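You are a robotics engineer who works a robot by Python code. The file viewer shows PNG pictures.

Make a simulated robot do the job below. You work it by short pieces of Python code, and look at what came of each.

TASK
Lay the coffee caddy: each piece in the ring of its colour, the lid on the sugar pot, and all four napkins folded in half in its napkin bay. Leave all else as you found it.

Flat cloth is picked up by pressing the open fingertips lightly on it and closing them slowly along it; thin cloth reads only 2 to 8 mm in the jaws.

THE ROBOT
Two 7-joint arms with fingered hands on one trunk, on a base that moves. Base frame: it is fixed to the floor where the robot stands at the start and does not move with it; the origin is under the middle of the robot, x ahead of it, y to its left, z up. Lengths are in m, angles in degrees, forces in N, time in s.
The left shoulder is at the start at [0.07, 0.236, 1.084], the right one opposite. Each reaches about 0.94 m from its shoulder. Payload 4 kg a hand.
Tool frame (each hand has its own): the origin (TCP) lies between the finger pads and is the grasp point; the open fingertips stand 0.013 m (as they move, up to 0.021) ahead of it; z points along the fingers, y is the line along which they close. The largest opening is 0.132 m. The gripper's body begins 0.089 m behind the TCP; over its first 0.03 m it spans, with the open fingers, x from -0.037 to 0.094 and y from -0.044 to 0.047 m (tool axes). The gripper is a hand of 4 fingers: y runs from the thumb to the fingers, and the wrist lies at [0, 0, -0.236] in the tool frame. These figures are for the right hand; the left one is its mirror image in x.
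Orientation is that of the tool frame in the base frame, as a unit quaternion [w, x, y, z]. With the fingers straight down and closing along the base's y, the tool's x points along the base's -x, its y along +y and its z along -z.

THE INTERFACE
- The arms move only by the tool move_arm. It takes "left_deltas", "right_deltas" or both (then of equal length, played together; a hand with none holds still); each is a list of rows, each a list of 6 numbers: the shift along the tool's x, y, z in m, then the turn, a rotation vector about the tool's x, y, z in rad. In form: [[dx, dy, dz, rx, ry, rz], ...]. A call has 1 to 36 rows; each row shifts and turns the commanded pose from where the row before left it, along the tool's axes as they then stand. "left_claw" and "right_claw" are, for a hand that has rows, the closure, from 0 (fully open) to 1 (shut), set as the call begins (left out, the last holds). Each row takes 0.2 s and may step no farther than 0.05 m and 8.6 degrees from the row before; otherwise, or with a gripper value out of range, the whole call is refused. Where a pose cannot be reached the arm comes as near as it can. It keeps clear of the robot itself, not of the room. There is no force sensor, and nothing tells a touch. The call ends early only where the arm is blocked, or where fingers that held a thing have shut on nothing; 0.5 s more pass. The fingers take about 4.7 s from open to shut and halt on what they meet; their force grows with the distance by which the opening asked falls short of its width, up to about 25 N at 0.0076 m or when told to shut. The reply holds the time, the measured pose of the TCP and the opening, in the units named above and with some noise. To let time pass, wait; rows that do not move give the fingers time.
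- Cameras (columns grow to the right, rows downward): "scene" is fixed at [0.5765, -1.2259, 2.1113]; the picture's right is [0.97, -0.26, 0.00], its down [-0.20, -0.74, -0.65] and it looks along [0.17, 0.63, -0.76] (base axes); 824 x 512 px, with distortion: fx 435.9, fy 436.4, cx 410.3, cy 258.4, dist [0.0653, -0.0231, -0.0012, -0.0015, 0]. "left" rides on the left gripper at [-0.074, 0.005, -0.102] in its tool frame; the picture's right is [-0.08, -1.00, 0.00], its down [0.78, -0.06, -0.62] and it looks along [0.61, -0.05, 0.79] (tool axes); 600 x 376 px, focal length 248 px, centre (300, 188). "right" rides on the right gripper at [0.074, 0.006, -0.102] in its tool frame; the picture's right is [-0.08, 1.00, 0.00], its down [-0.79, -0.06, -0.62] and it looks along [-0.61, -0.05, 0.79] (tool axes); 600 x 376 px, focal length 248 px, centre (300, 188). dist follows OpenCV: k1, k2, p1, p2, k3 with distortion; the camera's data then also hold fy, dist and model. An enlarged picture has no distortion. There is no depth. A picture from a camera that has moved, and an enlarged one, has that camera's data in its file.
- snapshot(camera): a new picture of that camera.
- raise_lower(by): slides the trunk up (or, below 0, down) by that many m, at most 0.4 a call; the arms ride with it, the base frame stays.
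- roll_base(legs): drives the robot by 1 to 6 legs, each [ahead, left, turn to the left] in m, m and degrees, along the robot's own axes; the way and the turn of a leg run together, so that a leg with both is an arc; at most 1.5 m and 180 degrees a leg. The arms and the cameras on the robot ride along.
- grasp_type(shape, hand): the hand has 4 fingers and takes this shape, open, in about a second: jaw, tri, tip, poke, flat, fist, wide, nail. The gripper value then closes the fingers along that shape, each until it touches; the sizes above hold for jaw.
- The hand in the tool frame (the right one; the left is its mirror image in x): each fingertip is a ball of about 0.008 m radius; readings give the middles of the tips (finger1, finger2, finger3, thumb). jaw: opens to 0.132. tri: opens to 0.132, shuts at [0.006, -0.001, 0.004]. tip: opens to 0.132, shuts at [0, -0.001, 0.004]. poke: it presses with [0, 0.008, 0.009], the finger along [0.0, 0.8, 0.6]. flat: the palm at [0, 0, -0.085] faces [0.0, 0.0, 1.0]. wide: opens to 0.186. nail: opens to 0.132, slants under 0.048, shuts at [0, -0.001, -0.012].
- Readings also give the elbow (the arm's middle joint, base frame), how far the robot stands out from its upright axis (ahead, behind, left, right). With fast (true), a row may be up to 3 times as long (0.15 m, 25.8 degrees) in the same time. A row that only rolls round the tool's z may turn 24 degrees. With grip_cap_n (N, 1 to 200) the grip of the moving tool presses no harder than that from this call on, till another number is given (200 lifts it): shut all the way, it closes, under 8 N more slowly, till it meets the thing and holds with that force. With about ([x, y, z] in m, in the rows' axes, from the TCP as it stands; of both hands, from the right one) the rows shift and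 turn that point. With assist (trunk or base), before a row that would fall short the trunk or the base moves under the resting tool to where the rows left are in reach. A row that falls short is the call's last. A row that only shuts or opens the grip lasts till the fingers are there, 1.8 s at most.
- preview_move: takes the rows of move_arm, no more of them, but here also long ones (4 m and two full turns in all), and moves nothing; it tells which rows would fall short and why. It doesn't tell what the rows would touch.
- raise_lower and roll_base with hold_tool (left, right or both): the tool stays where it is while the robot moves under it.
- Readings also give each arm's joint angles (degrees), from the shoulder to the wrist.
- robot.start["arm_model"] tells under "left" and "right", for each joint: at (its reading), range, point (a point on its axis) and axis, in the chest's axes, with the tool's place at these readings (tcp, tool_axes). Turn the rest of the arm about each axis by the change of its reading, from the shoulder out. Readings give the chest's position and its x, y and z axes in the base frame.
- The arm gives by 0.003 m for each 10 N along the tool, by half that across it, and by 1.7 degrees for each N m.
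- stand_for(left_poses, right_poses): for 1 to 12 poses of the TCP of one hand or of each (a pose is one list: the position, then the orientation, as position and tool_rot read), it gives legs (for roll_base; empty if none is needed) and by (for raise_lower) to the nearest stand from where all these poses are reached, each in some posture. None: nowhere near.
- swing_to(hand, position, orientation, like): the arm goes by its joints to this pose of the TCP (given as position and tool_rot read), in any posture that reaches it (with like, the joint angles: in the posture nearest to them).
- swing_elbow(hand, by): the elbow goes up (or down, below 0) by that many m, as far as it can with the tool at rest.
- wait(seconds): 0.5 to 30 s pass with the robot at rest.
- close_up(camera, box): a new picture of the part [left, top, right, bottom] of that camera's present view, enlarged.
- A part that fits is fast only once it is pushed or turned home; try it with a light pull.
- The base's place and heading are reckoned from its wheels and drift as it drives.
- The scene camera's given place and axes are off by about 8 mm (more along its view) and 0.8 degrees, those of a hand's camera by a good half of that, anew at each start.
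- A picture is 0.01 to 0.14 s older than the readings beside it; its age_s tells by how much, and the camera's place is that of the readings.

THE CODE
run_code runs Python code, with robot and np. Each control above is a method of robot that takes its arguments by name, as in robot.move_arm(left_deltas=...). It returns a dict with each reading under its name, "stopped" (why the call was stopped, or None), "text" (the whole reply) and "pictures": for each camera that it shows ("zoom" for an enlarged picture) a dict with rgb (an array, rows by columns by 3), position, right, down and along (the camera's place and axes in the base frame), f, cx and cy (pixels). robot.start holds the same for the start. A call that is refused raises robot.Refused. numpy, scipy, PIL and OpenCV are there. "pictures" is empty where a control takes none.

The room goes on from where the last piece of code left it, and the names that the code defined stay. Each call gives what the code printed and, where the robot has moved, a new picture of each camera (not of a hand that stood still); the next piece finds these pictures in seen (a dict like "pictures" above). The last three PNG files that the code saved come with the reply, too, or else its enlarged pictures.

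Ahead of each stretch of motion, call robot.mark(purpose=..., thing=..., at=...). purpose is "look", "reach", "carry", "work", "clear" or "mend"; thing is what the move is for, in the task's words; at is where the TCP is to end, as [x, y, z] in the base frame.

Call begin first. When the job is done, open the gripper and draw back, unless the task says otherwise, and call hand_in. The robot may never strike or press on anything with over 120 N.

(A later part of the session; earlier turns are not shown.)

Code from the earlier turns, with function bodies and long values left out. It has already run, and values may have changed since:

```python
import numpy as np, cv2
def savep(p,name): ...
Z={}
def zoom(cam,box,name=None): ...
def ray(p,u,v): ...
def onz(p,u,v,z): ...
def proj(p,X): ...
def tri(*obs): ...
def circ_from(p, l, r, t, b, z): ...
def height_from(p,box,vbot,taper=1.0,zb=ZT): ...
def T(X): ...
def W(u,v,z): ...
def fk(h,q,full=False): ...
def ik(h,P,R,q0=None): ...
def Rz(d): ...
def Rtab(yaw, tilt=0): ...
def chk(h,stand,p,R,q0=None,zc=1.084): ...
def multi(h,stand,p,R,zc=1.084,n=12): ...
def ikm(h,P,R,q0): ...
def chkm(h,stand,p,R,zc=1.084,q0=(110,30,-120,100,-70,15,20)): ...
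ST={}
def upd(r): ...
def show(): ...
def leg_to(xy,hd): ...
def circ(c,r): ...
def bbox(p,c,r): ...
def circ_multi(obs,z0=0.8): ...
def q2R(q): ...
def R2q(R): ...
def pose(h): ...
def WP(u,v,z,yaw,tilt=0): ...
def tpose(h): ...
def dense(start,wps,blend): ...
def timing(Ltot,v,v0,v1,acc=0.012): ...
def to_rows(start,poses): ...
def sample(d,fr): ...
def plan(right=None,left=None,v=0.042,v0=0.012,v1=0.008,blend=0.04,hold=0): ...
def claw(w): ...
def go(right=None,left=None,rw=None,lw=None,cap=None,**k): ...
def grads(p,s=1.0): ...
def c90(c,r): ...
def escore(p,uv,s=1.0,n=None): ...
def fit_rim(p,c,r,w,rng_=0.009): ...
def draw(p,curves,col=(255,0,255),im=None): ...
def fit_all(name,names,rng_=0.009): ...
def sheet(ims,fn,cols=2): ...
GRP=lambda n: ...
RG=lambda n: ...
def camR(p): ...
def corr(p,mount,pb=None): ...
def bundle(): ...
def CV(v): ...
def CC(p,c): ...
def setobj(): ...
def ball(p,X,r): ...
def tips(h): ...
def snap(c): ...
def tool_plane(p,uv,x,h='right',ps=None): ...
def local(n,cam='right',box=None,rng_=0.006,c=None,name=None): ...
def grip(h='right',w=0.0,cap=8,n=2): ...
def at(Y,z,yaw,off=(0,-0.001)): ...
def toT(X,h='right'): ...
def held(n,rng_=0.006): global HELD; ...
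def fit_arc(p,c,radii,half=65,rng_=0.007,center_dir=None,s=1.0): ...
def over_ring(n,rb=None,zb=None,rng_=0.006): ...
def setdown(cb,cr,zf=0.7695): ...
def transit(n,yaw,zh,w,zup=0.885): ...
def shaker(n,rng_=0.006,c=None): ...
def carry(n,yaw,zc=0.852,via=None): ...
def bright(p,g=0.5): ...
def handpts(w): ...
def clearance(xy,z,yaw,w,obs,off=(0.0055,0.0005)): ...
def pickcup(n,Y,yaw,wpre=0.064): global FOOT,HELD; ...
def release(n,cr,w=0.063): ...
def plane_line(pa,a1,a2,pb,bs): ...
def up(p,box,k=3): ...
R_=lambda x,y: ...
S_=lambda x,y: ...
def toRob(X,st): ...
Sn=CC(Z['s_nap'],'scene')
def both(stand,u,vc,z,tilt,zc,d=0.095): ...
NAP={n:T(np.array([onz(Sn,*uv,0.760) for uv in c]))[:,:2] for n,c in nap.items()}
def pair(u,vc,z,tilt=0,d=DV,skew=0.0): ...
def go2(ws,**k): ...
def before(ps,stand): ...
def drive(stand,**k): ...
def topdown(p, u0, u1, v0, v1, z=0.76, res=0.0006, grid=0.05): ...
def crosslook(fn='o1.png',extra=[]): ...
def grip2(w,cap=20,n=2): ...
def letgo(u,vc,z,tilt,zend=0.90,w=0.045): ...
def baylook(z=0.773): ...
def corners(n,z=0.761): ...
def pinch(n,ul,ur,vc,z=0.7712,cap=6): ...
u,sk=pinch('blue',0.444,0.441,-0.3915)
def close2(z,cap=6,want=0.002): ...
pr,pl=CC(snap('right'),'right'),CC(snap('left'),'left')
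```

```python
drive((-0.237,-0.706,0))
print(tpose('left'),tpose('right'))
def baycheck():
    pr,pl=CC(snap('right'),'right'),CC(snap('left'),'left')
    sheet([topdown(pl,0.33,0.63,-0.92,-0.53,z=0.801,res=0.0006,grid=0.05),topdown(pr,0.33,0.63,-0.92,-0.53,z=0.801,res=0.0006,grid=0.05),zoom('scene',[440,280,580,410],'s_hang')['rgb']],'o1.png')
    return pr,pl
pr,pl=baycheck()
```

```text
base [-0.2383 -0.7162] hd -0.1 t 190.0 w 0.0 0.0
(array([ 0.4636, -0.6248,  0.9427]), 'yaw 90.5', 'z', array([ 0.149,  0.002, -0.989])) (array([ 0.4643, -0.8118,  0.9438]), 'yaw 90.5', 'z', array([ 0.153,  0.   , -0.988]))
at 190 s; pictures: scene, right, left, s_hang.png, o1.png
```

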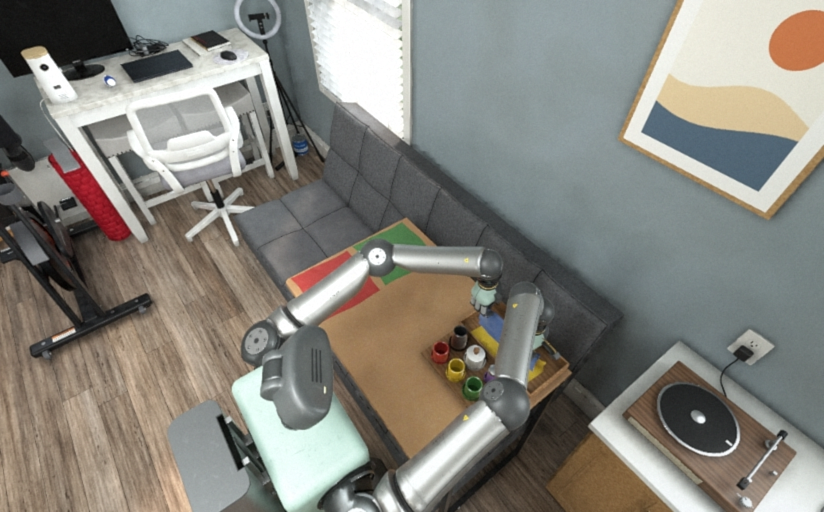

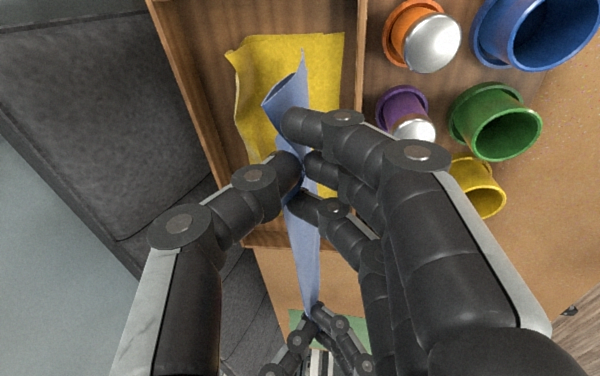

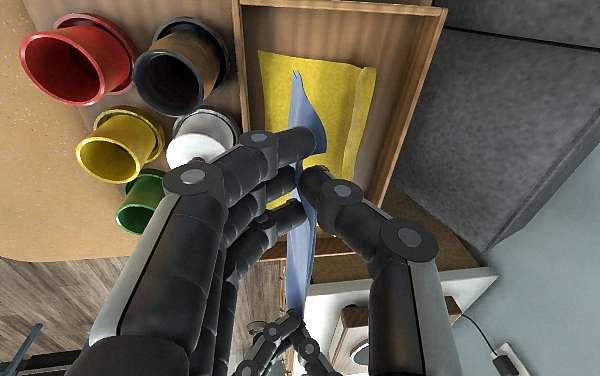

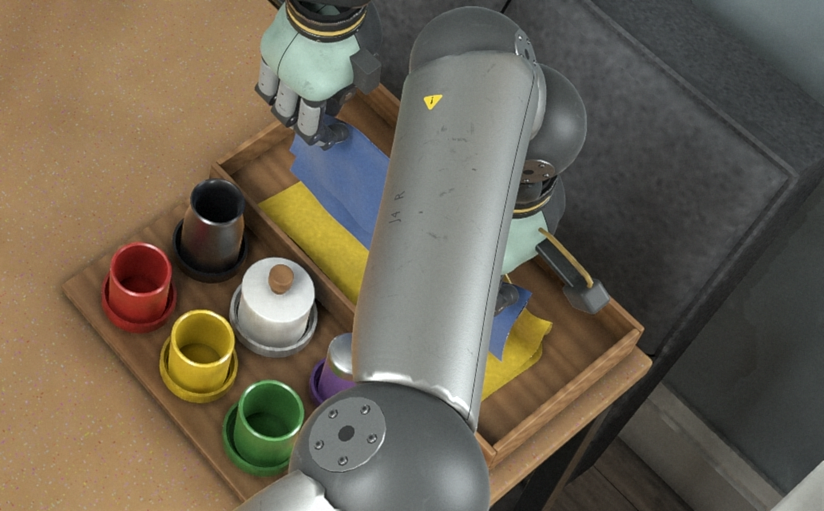

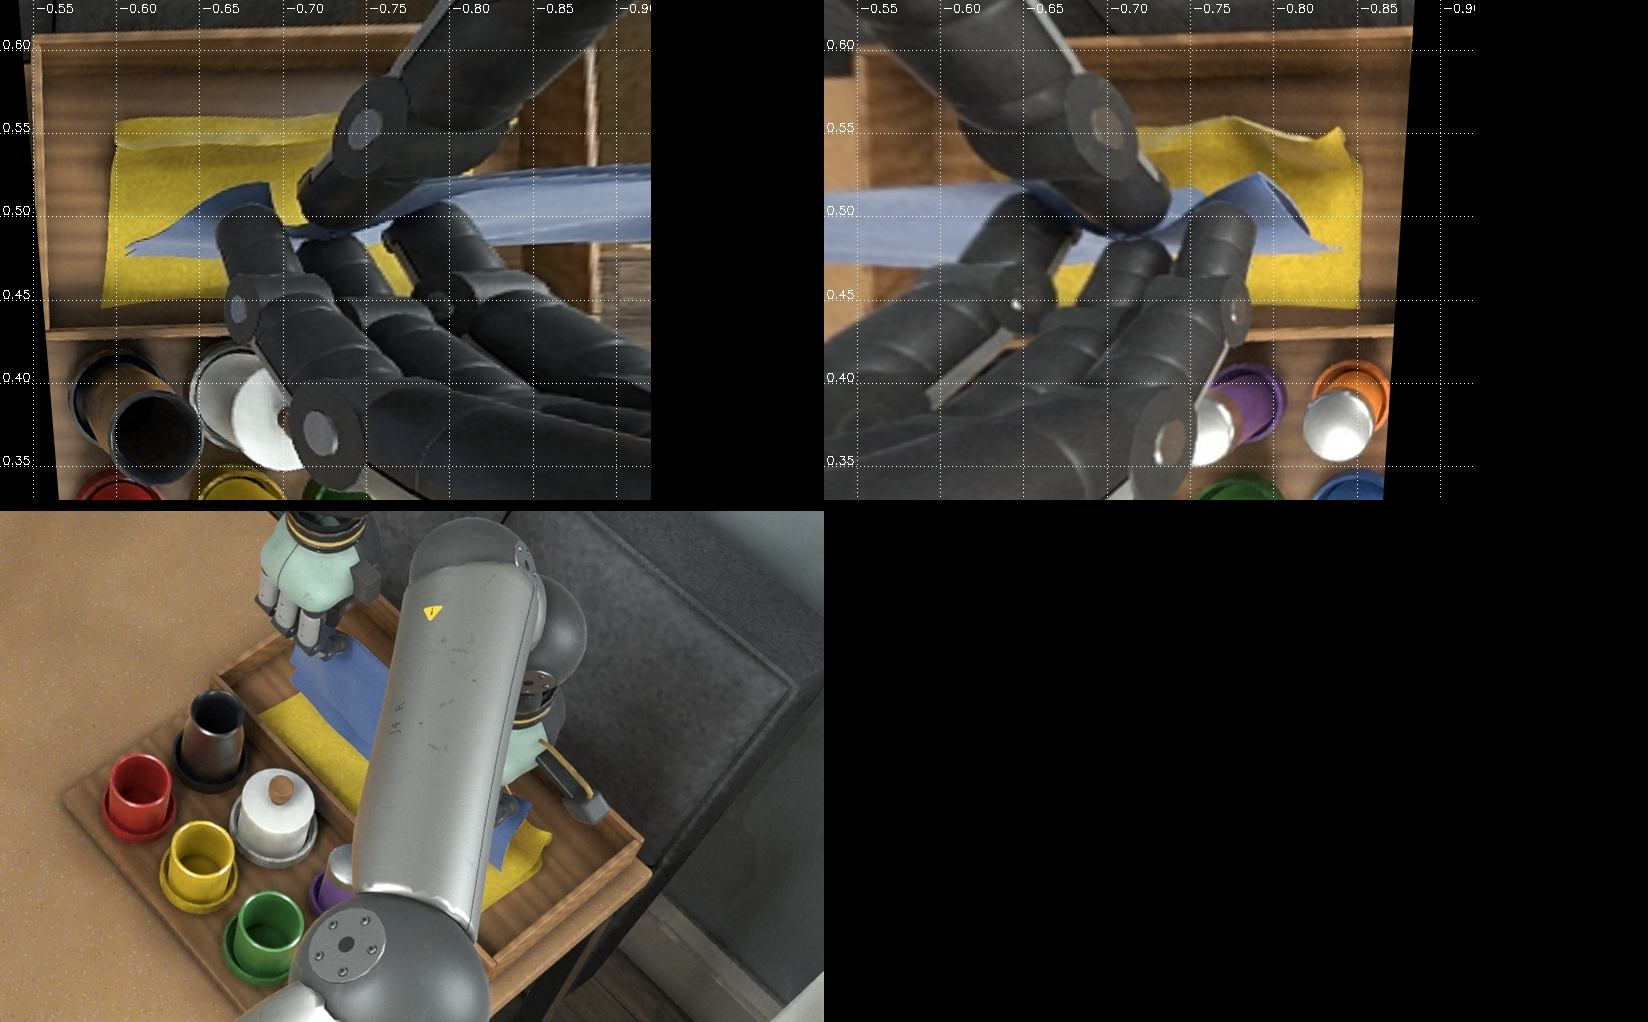

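```python
ps=CC(Z['s_hang'],'scene')
a=zoom('right',[255,35,335,125]); b=zoom('left',[265,55,345,165]); c_=zoom('scene',[470,290,505,325],'sa'); d_=zoom('scene',[515,340,550,375],'sb')
sheet([a['rgb'],b['rgb'],c_['rgb'],d_['rgb']],'o1.png')
for n,a_,b_ in [('L a',(pl,292,70),(ps,289,150)),('L b',(pl,296,70),(ps,291,170)),('R low',(pr,301,47),(ps,502,361))]:
    X,e=tri(a_,b_); print(n,T(X),e)
```

```text
L a [ 0.4728 -0.5995  0.8231] [0.0002, 0.0002]
L b [ 0.4786 -0.6047  0.7926] [0.0026, 0.0026]
R low [ 0.4795 -0.8467  0.819 ] [0.0018, 0.0018]
at 190 s; pictures: sa.png, sb.png, o1.png
```

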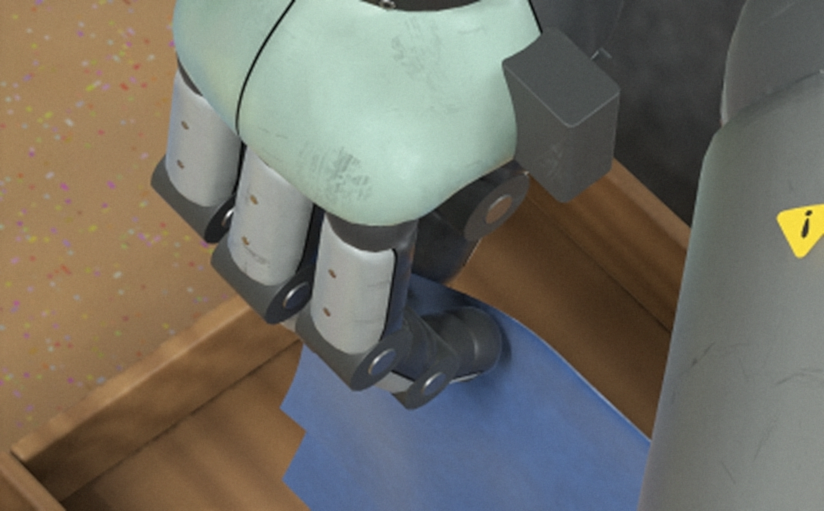

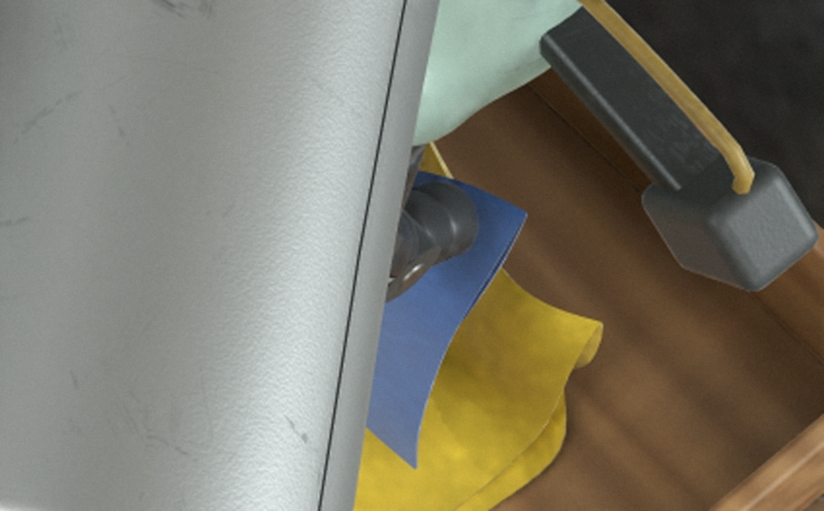

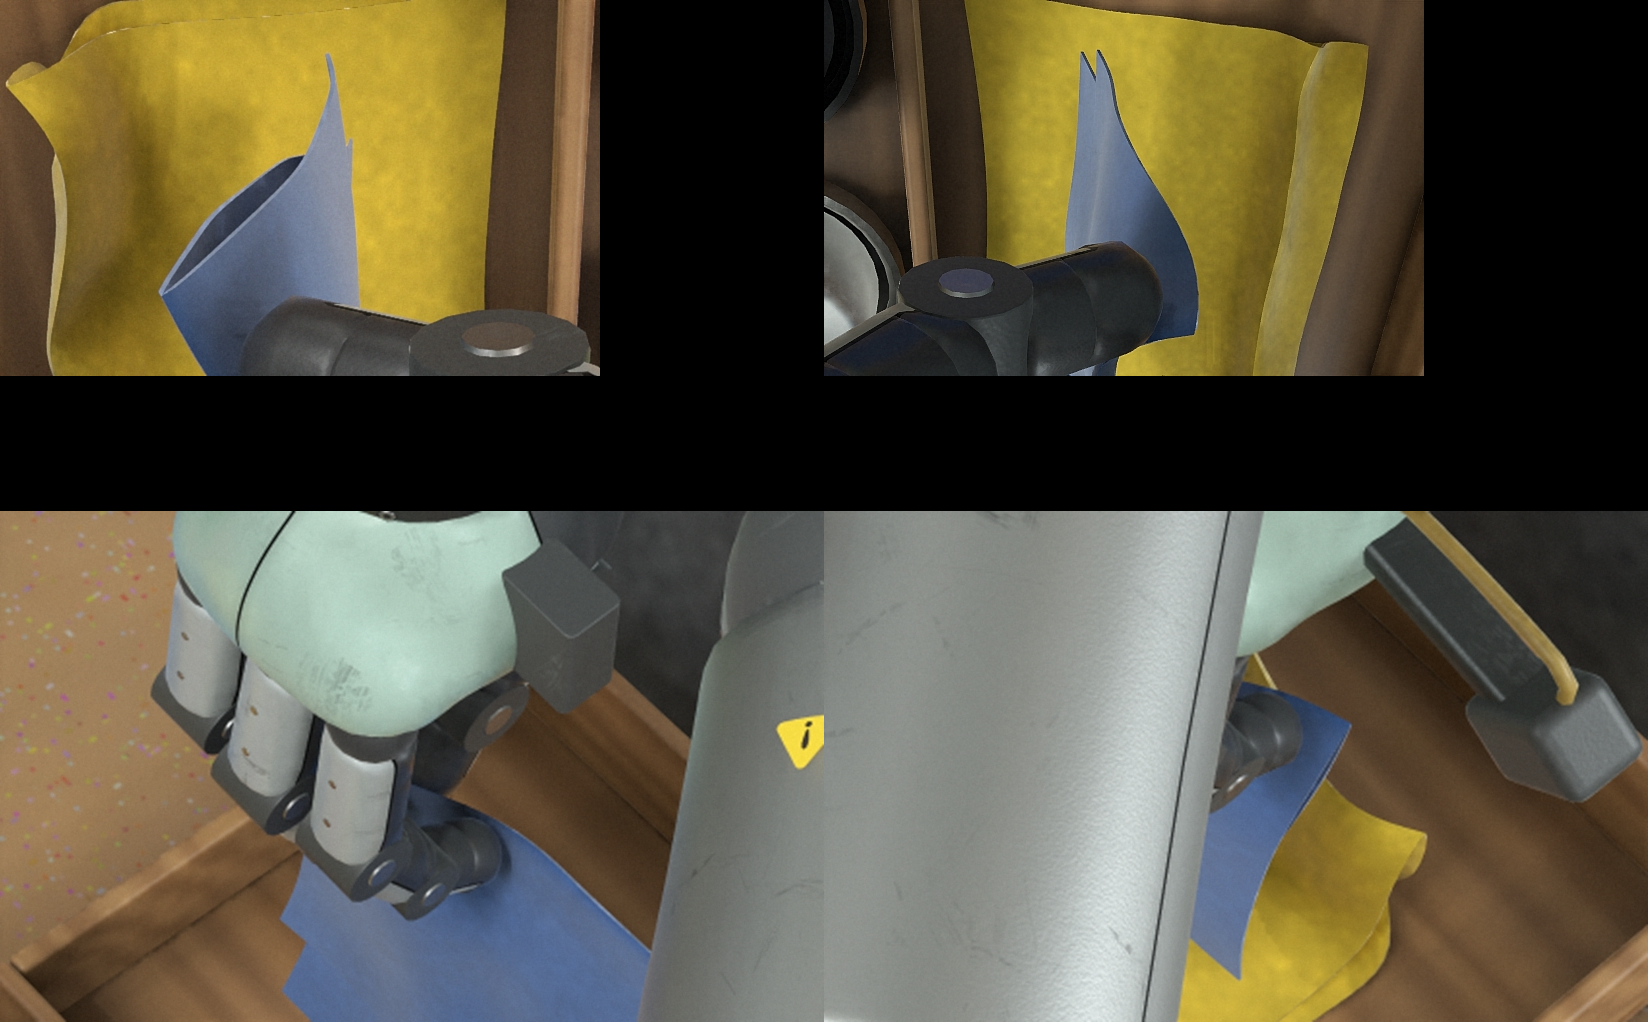

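```python
VC=-0.724
go2([pair(0.444,VC,0.920,8),pair(0.435,VC,0.902,8),pair(0.452,VC,0.880,9),pair(0.500,VC,0.832,14),pair(0.536,VC,0.802,20)],v=0.014,v0=0.008,v1=0.005,blend=0.01)
def laylook(z=0.775):
    pr,pl=CC(snap('right'),'right'),CC(snap('left'),'left')
    crosslook(extra=[topdown(pl,0.40,0.63,-0.80,-0.53,z=z,res=0.0005),topdown(pr,0.40,0.63,-0.92,-0.65,z=z,res=0.0005)])
laylook()
```

```text
right n 15 [ 0.536  -0.8168  0.8023] yaw 90.0 z [ 0.343 -0.004 -0.939] err mm [-0.   0.2  0.3] w 0.0 q [100.0, 4.0, -126.0, 50.0, -55.0, 14.0, -36.0]
left n 15 [ 0.5353 -0.6313  0.8021] yaw 89.9 z [ 0.339 -0.002 -0.941] err mm [-0.7 -0.3  0.1] w 0.0 q [100.0, 2.0, -126.0, 48.0, -55.0, 15.0, -36.0]
at 194 s; pictures: scene, right, left, o1.png
```

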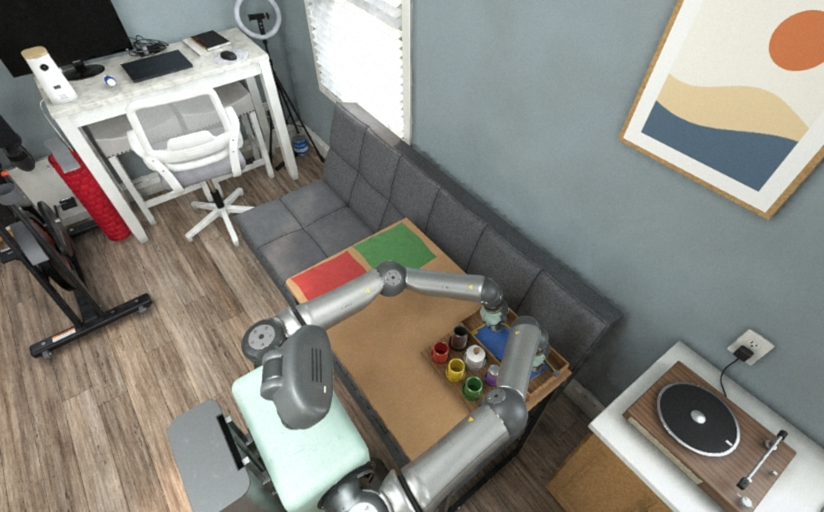

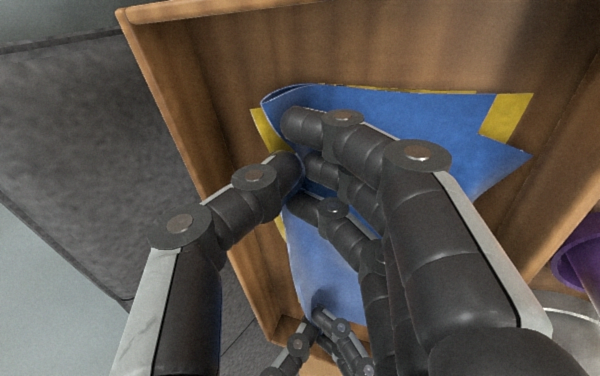

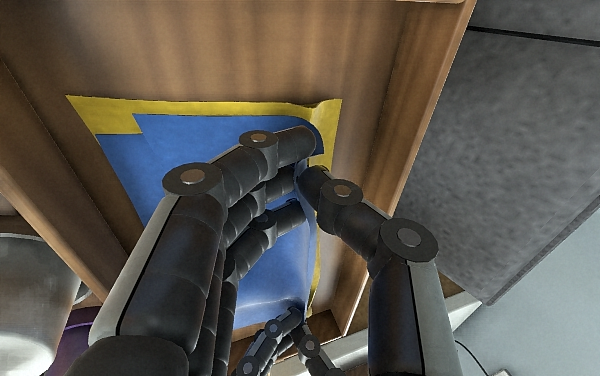

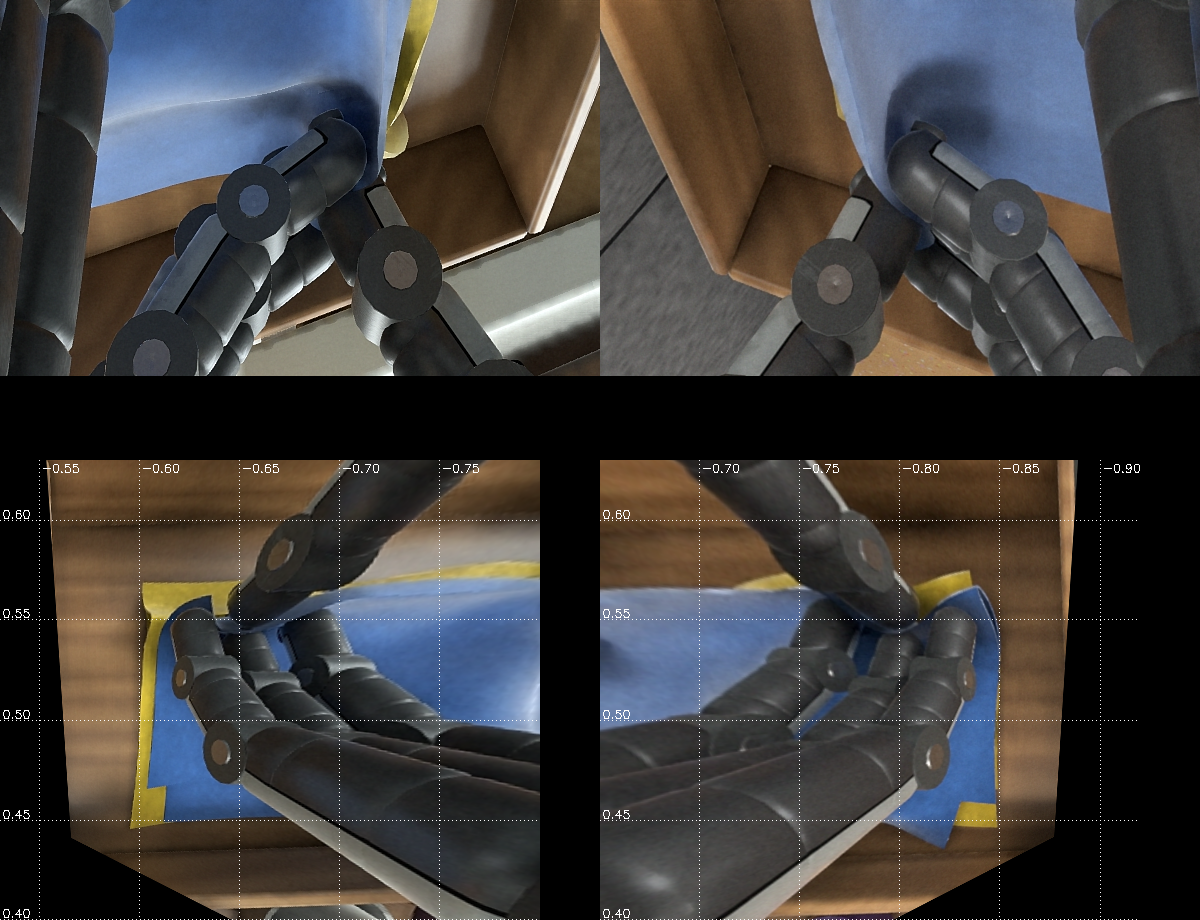

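```python
a=zoom('right',[380,70,560,230]); b=zoom('left',[60,80,220,230]); c_=zoom('left',[215,190,345,345]); d_=zoom('right',[260,190,390,345]); e_=zoom('scene',[468,310,520,362]); f_=zoom('scene',[505,345,557,397])
sheet([bright(x,0.75)['rgb'] for x in (a,b,c_,d_,e_,f_)],'o1.png')
```

```text
at 194 s; pictures: o1.png
```

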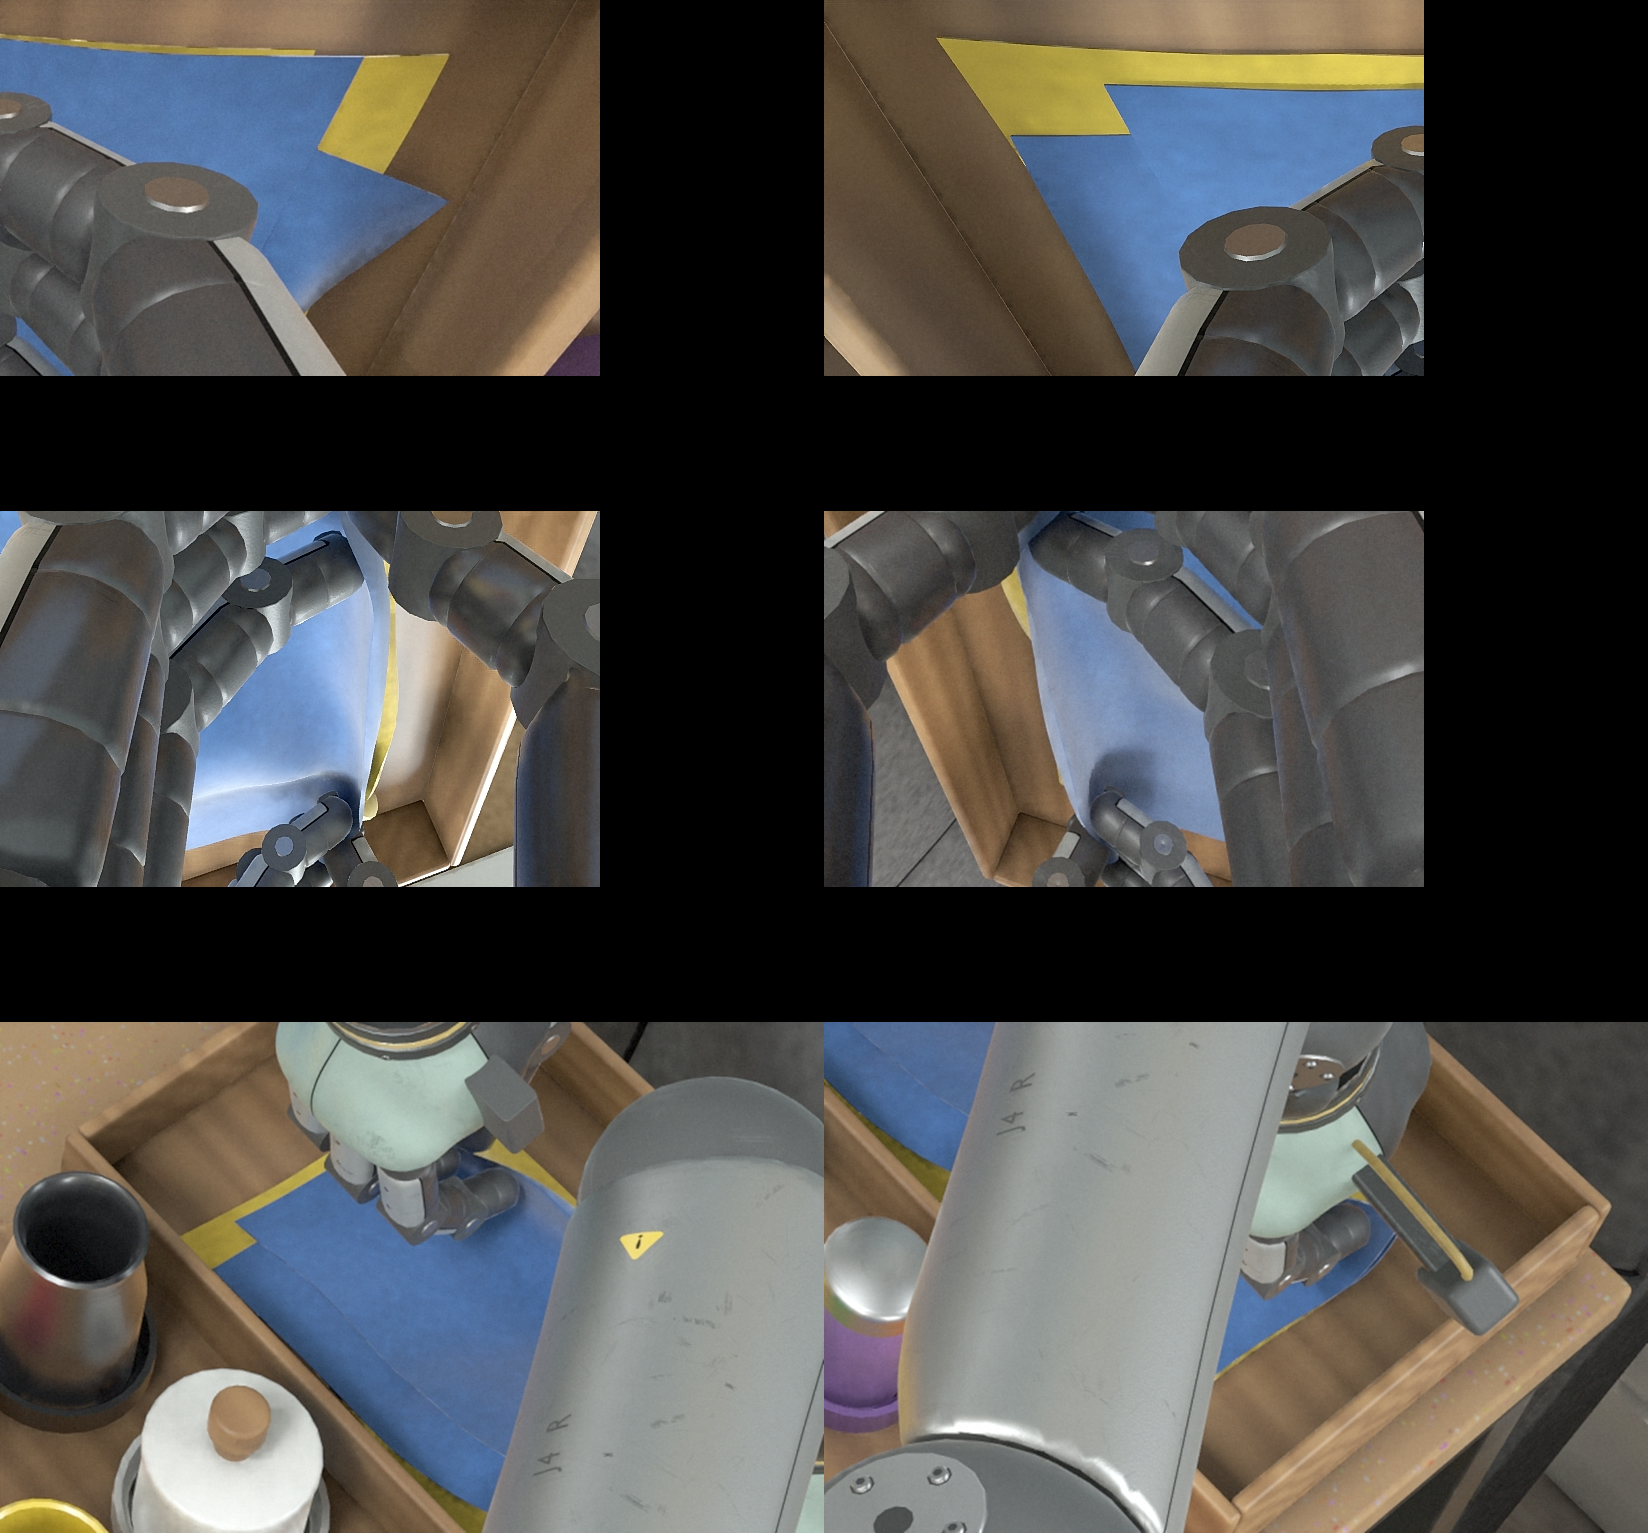

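```python
def letgo2(u,vc,z,tilt,reach=0.026,zend=0.895,uend=0.48,tend=8,w=0.045):
    t0=np.radians(tilt); f0=np.array([u-0.005*np.cos(t0)+0.005*np.sin(t0),z-0.005*np.sin(t0)-0.005*np.cos(t0)])
    fr=[0,0.03,0.12,0.28,0.48,0.68,0.86,0.97,1.0]; dz=[0,0,0,0,0,0,0,0.004,0.014]; ws=[]
    for i,(s,h) in enumerate(zip(fr,dz)):
        y=0.005+(0.007+w/2-0.005)*min(1,(i+0.5)/8); td=tilt+(30-tilt)*s; t=np.radians(td); f=f0+[reach*s,h]
        ws.append((f[0]+y*np.cos(t)-0.005*np.sin(t),f[1]+y*np.sin(t)+0.005*np.cos(t),td))
    a0=np.array(ws[-1]); 
    for s,sz in [(0.03,0.22),(0.16,0.5),(0.42,0.76),(0.7,0.92),(0.91,0.99),(1,1)]:
        ws.append((a0[0]+s*(uend-a0[0]),a0[1]+sz*(zend-a0[1]),a0[2]+s*(tend-a0[2])))
    ws=[pair(a,vc,b,t) for a,b,t in ws]
    a={h+'_deltas':to_rows(pose(h),[w_[h] for w_ in ws]) for h in('left','right')}
    pv=robot.preview_move(**a)['text'].split('\n')[0]; print(pv)
    if 'every row' not in pv: return
    upd(robot.move_arm(**a,left_claw=claw(w),right_claw=claw(w),grip_cap_n=10))
    print(tpose('left'),tpose('right'),ST['left_width'],ST['right_width'],ST['t'])
robot.mark(purpose='clear',thing='blue napkin',at=pair(0.48,VC,0.895)['right'][0].tolist())
letgo2(0.536,VC,0.802,20,reach=0.024,zend=0.90)
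baylook(0.776)
```

```text
every row is in reach
(array([ 0.4814, -0.6314,  0.9   ]), 'yaw 89.9', 'z', array([ 0.141,  0.003, -0.99 ])) (array([ 0.4803, -0.8166,  0.8995]), 'yaw 89.8', 'z', array([ 0.138,  0.001, -0.99 ])) 0.0441 0.0449 197.7
at 198 s; pictures: scene, right, left, o1.png
```

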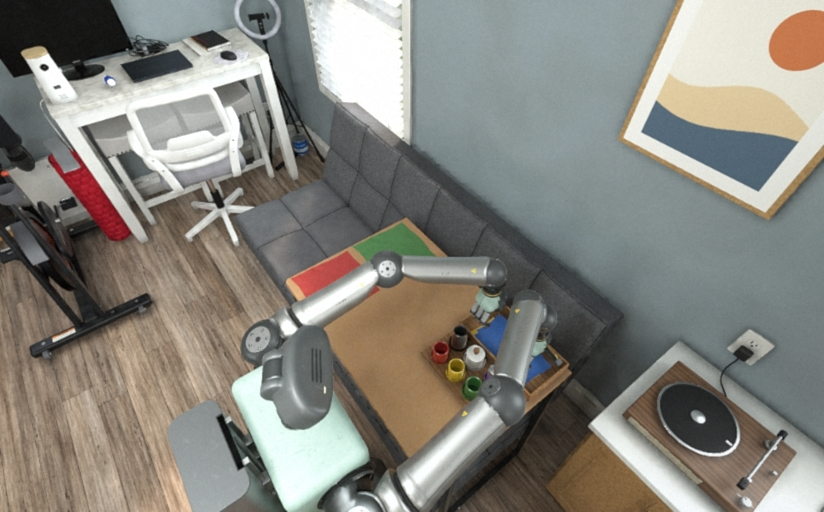

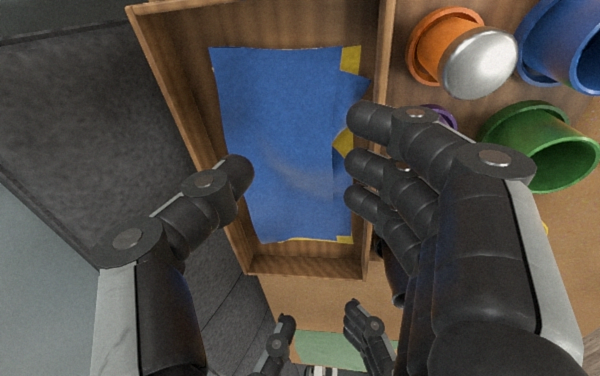

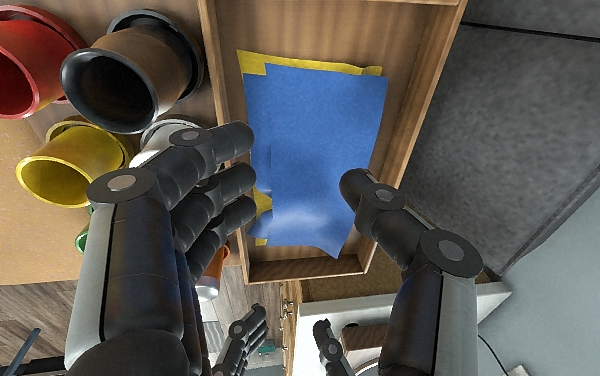

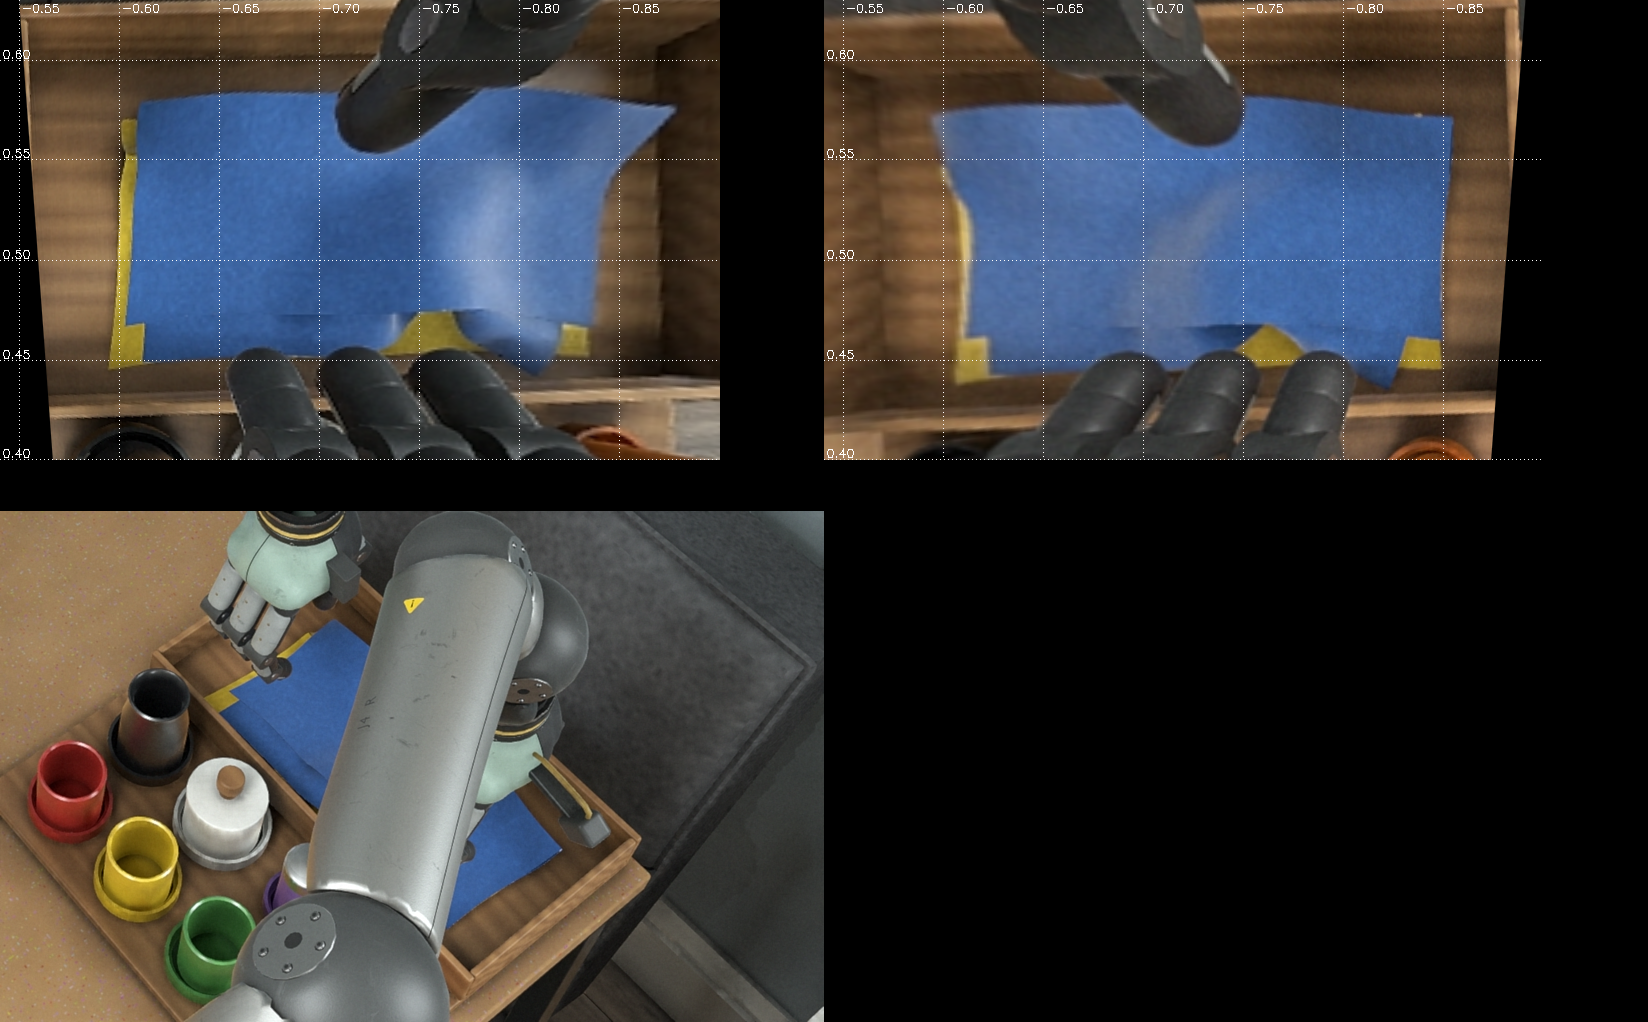

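```python
c=NAP['green'].mean(0); print(c)
robot.mark(purpose='reach',thing='green napkin',at=pair(c[0],c[1],0.771)['right'][0].tolist())
drive((-0.235,-0.212,0))
w_=pair(c[0]+0.005,c[1]+0.018,0.855,2)
print(robot.preview_move(**plan(left=[w_['left']],right=[w_['right']]))['text'].split('\n')[0])
zc=ST['chest position'][2]; b=(*T([*ST['robot x, y, heading'][:2],0])[:2],ST['robot x, y, heading'][2]-20.5)
print(b,zc,[both(b,c[0]+0.005,c[1]+0.018,z,t,zc) for z,t in((0.855,2),(0.805,0),(0.771,0))])
```

```text
[ 0.4404 -0.1286]
base [-0.2394 -0.1923] hd 1.3 t 200.6 w 0.0441 0.0449
every row is in reach
(np.float64(-0.239418615145573), np.float64(-0.19233391984196652), 1.3000000000000007) 1.1267 ['16/53 12/39', '16/47 8/30', '17/44 7/27']
at 201 s; pictures: scene, right, left
```

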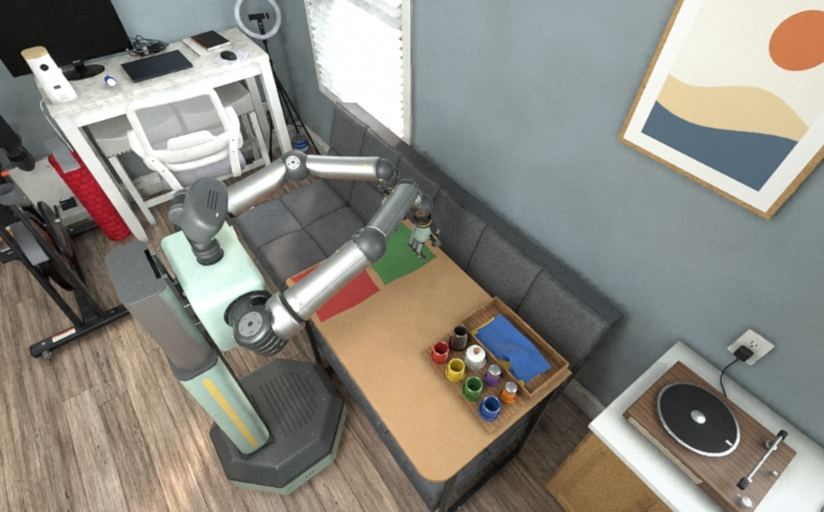

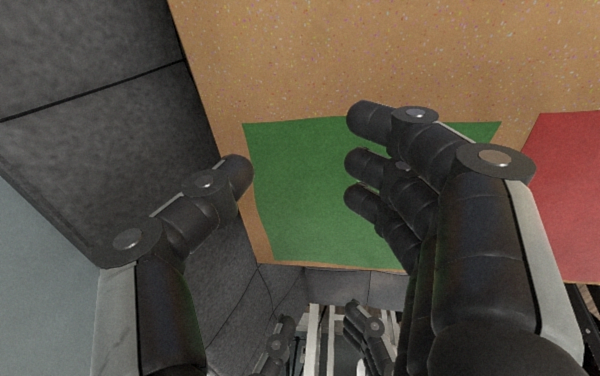

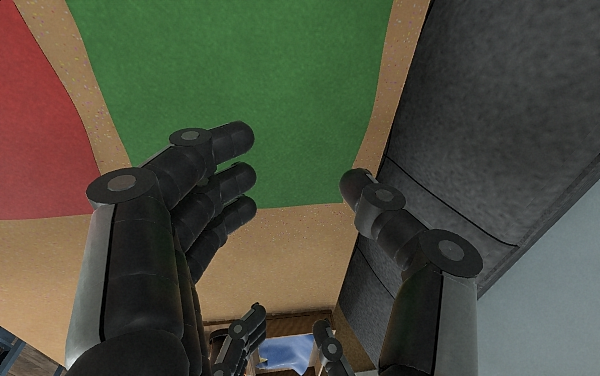

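```python
pr,pl=CC(seen['right'],'right'),CC(seen['left'],'left')
print('right cam',T(onz(pr,242,124,0.761)),T(onz(pr,501,121,0.761)),T(onz(pr,275,259,0.761)),'left cam',T(onz(pl,65,1,0.761)),T(onz(pl,393,1,0.761)))
print(NAP['green'])
c=NAP['green'].mean(0)
sheet([topdown(pl,0.28,0.60,-0.28,0.04,z=0.761),topdown(pr,0.28,0.60,-0.28,0.04,z=0.761),topdown(Sn,0.28,0.60,-0.28,0.04,z=0.761),zoom('scene',[465,305,560,395])['rgb']],'o1.png')
```

```text
right cam [ 0.5623 -0.2324  0.761 ] [ 0.3117 -0.2363  0.761 ] [0.5558 0.0095 0.761 ] left cam [ 0.3216 -0.0315  0.761 ] [ 0.5647 -0.0084  0.761 ]
[[ 0.3175 -0.0023]
 [ 0.5653 -0.006 ]
 [ 0.5629 -0.2543]
 [ 0.316  -0.2517]]
at 201 s; pictures: o1.png
```

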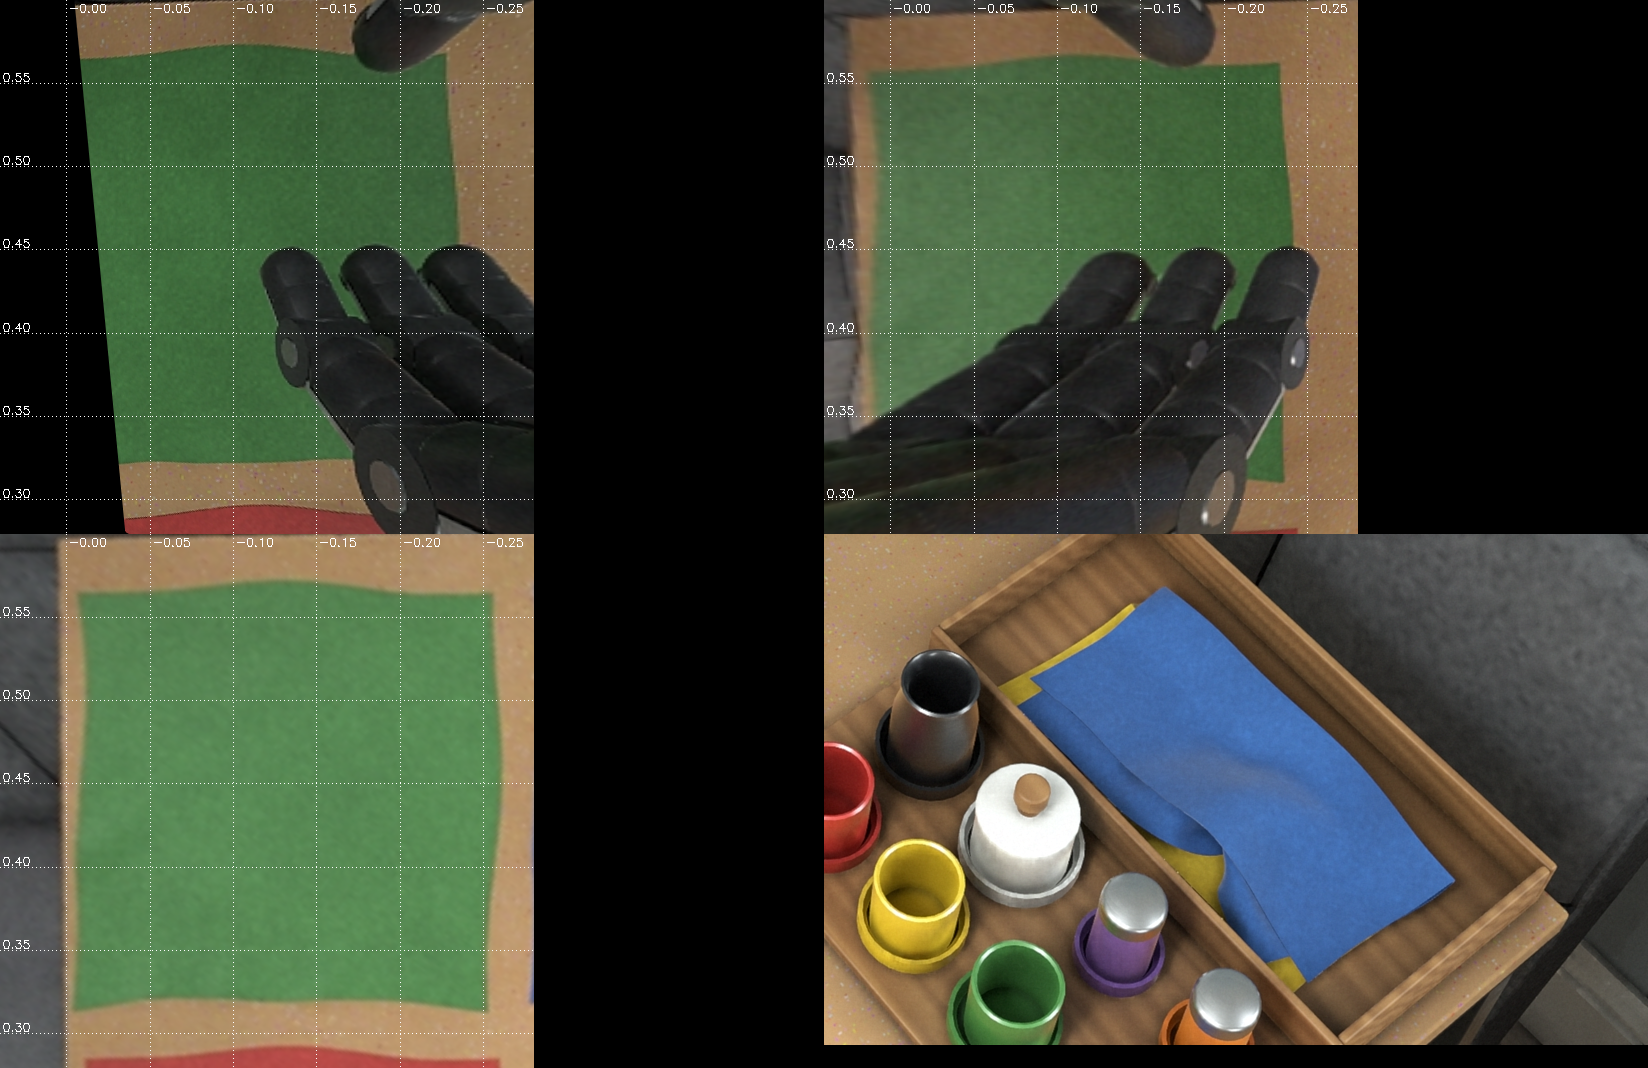

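```python
def pinch(n,ul,ur,vc,z=0.7703,via=None):
    u=(ul+ur)/2; sk=(ul-ur)/2
    robot.mark(purpose='reach',thing=n+' napkin',at=pair(u,vc,z,skew=sk)['right'][0].tolist())
    go2((via or [])+[pair(u,vc,0.812,skew=sk),pair(u,vc,z,skew=sk)],v=0.03,v1=0.003,blend=0.02)
    print('press',[round((ST[h+'_position'][2]-z)*1000,1) for h in('left','right')])
    return u,sk
VG=-0.113
u,sk=pinch('green',0.4435,0.439,VG)
crosslook()
```

```text
right n 8 [ 0.4395 -0.207   0.7723] yaw 89.9 z [-0.001  0.002 -1.   ] err mm [ 0.5 -1.   2. ] w 0.0449 q [96.0, -10.0, -130.0, 35.0, -68.0, 36.0, -38.0]
left n 8 [ 0.443  -0.0217  0.7714] yaw 89.9 z [ 0.003 -0.001 -1.   ] err mm [-0.5 -1.7  1.1] w 0.0441 q [99.0, 8.0, -127.0, 50.0, -66.0, 29.0, -45.0]
press [1.1, 2.0]
at 203 s; pictures: scene, right, left, o1.png
```

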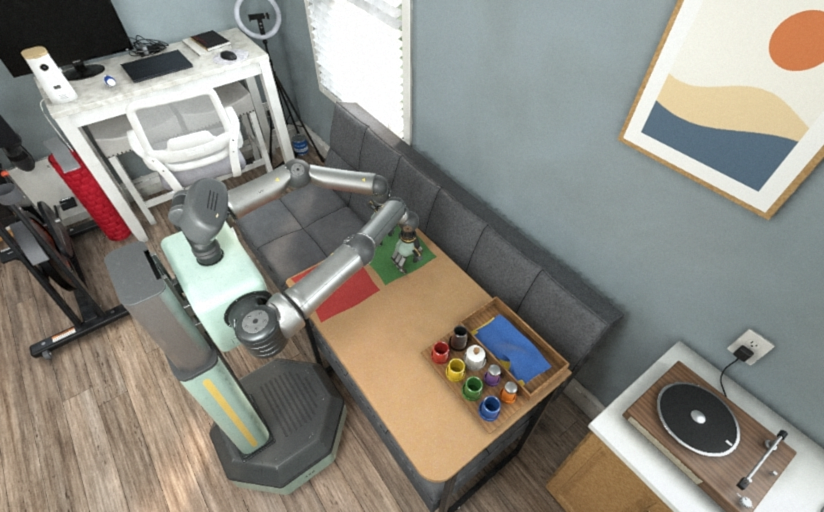

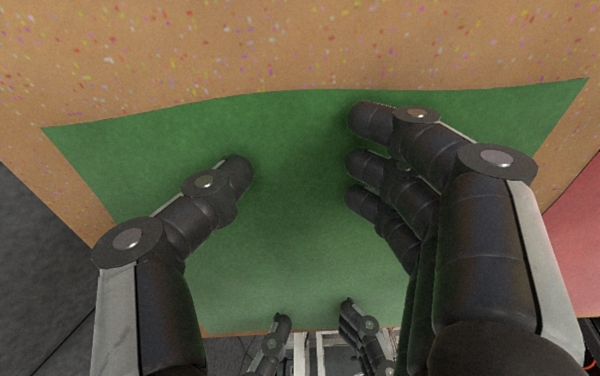

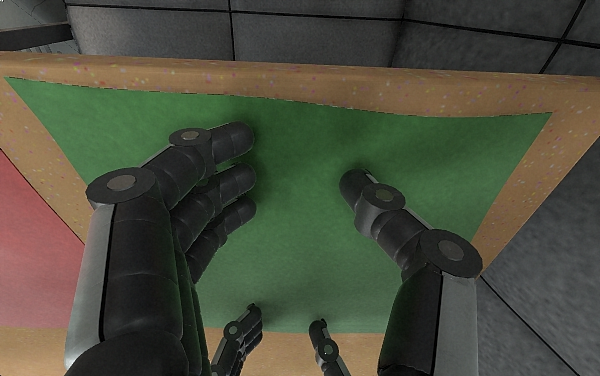

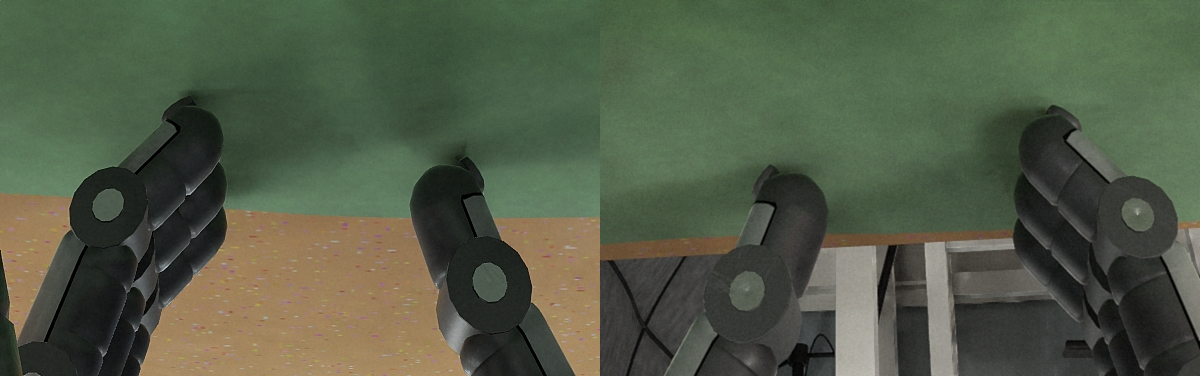

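```python
pr,pl=CC(seen['right'],'right'),CC(seen['left'],'left')
print('right cam',T(onz(pr,40,128,0.761)),T(onz(pr,588,77,0.761)),'left cam',T(onz(pl,4,76,0.761)),T(onz(pl,551,112,0.761)))
robot.mark(purpose='work',thing='green napkin',at=pose('right')[0].tolist())
grip2(0.0,cap=6,n=4)
if max(ST['left_width'],ST['right_width'])>0.003:
    upd(robot.wait(seconds=1.0)); print(ST['left_width'],ST['right_width'],ST['left_fingertips'],ST['right_fingertips'])
pr,pl=CC(snap('right'),'right'),CC(snap('left'),'left')
crosslook(extra=[pr['rgb'],pl['rgb']])
```

```text
right cam [ 0.5639 -0.2341  0.761 ] [ 0.311  -0.2372  0.761 ] left cam [0.3139 0.0159 0.761 ] [0.5585 0.0182 0.761 ]
left w 0.0 [[-0.0228, 0.0018, 0.0036], [0.0, 0.006, 0.0069], [0.0233, -0.0019, 0.0045], [-0.0003, -0.0063, 0.0039]] [ 0.4439 -0.022   0.7725] yaw 89.9 z [ 0.004  0.001 -1.   ]
right w 0.0 [[0.0231, 0.0018, 0.0038], [-0.0001, 0.0065, 0.0057], [-0.0228, -0.0015, 0.0059], [-0.0001, -0.0117, 0.003]] [ 0.4401 -0.2065  0.7727] yaw 89.9 z [ 0.002  0.004 -1.   ]
t 205.9
at 206 s; pictures: scene, right, left, o1.png
```

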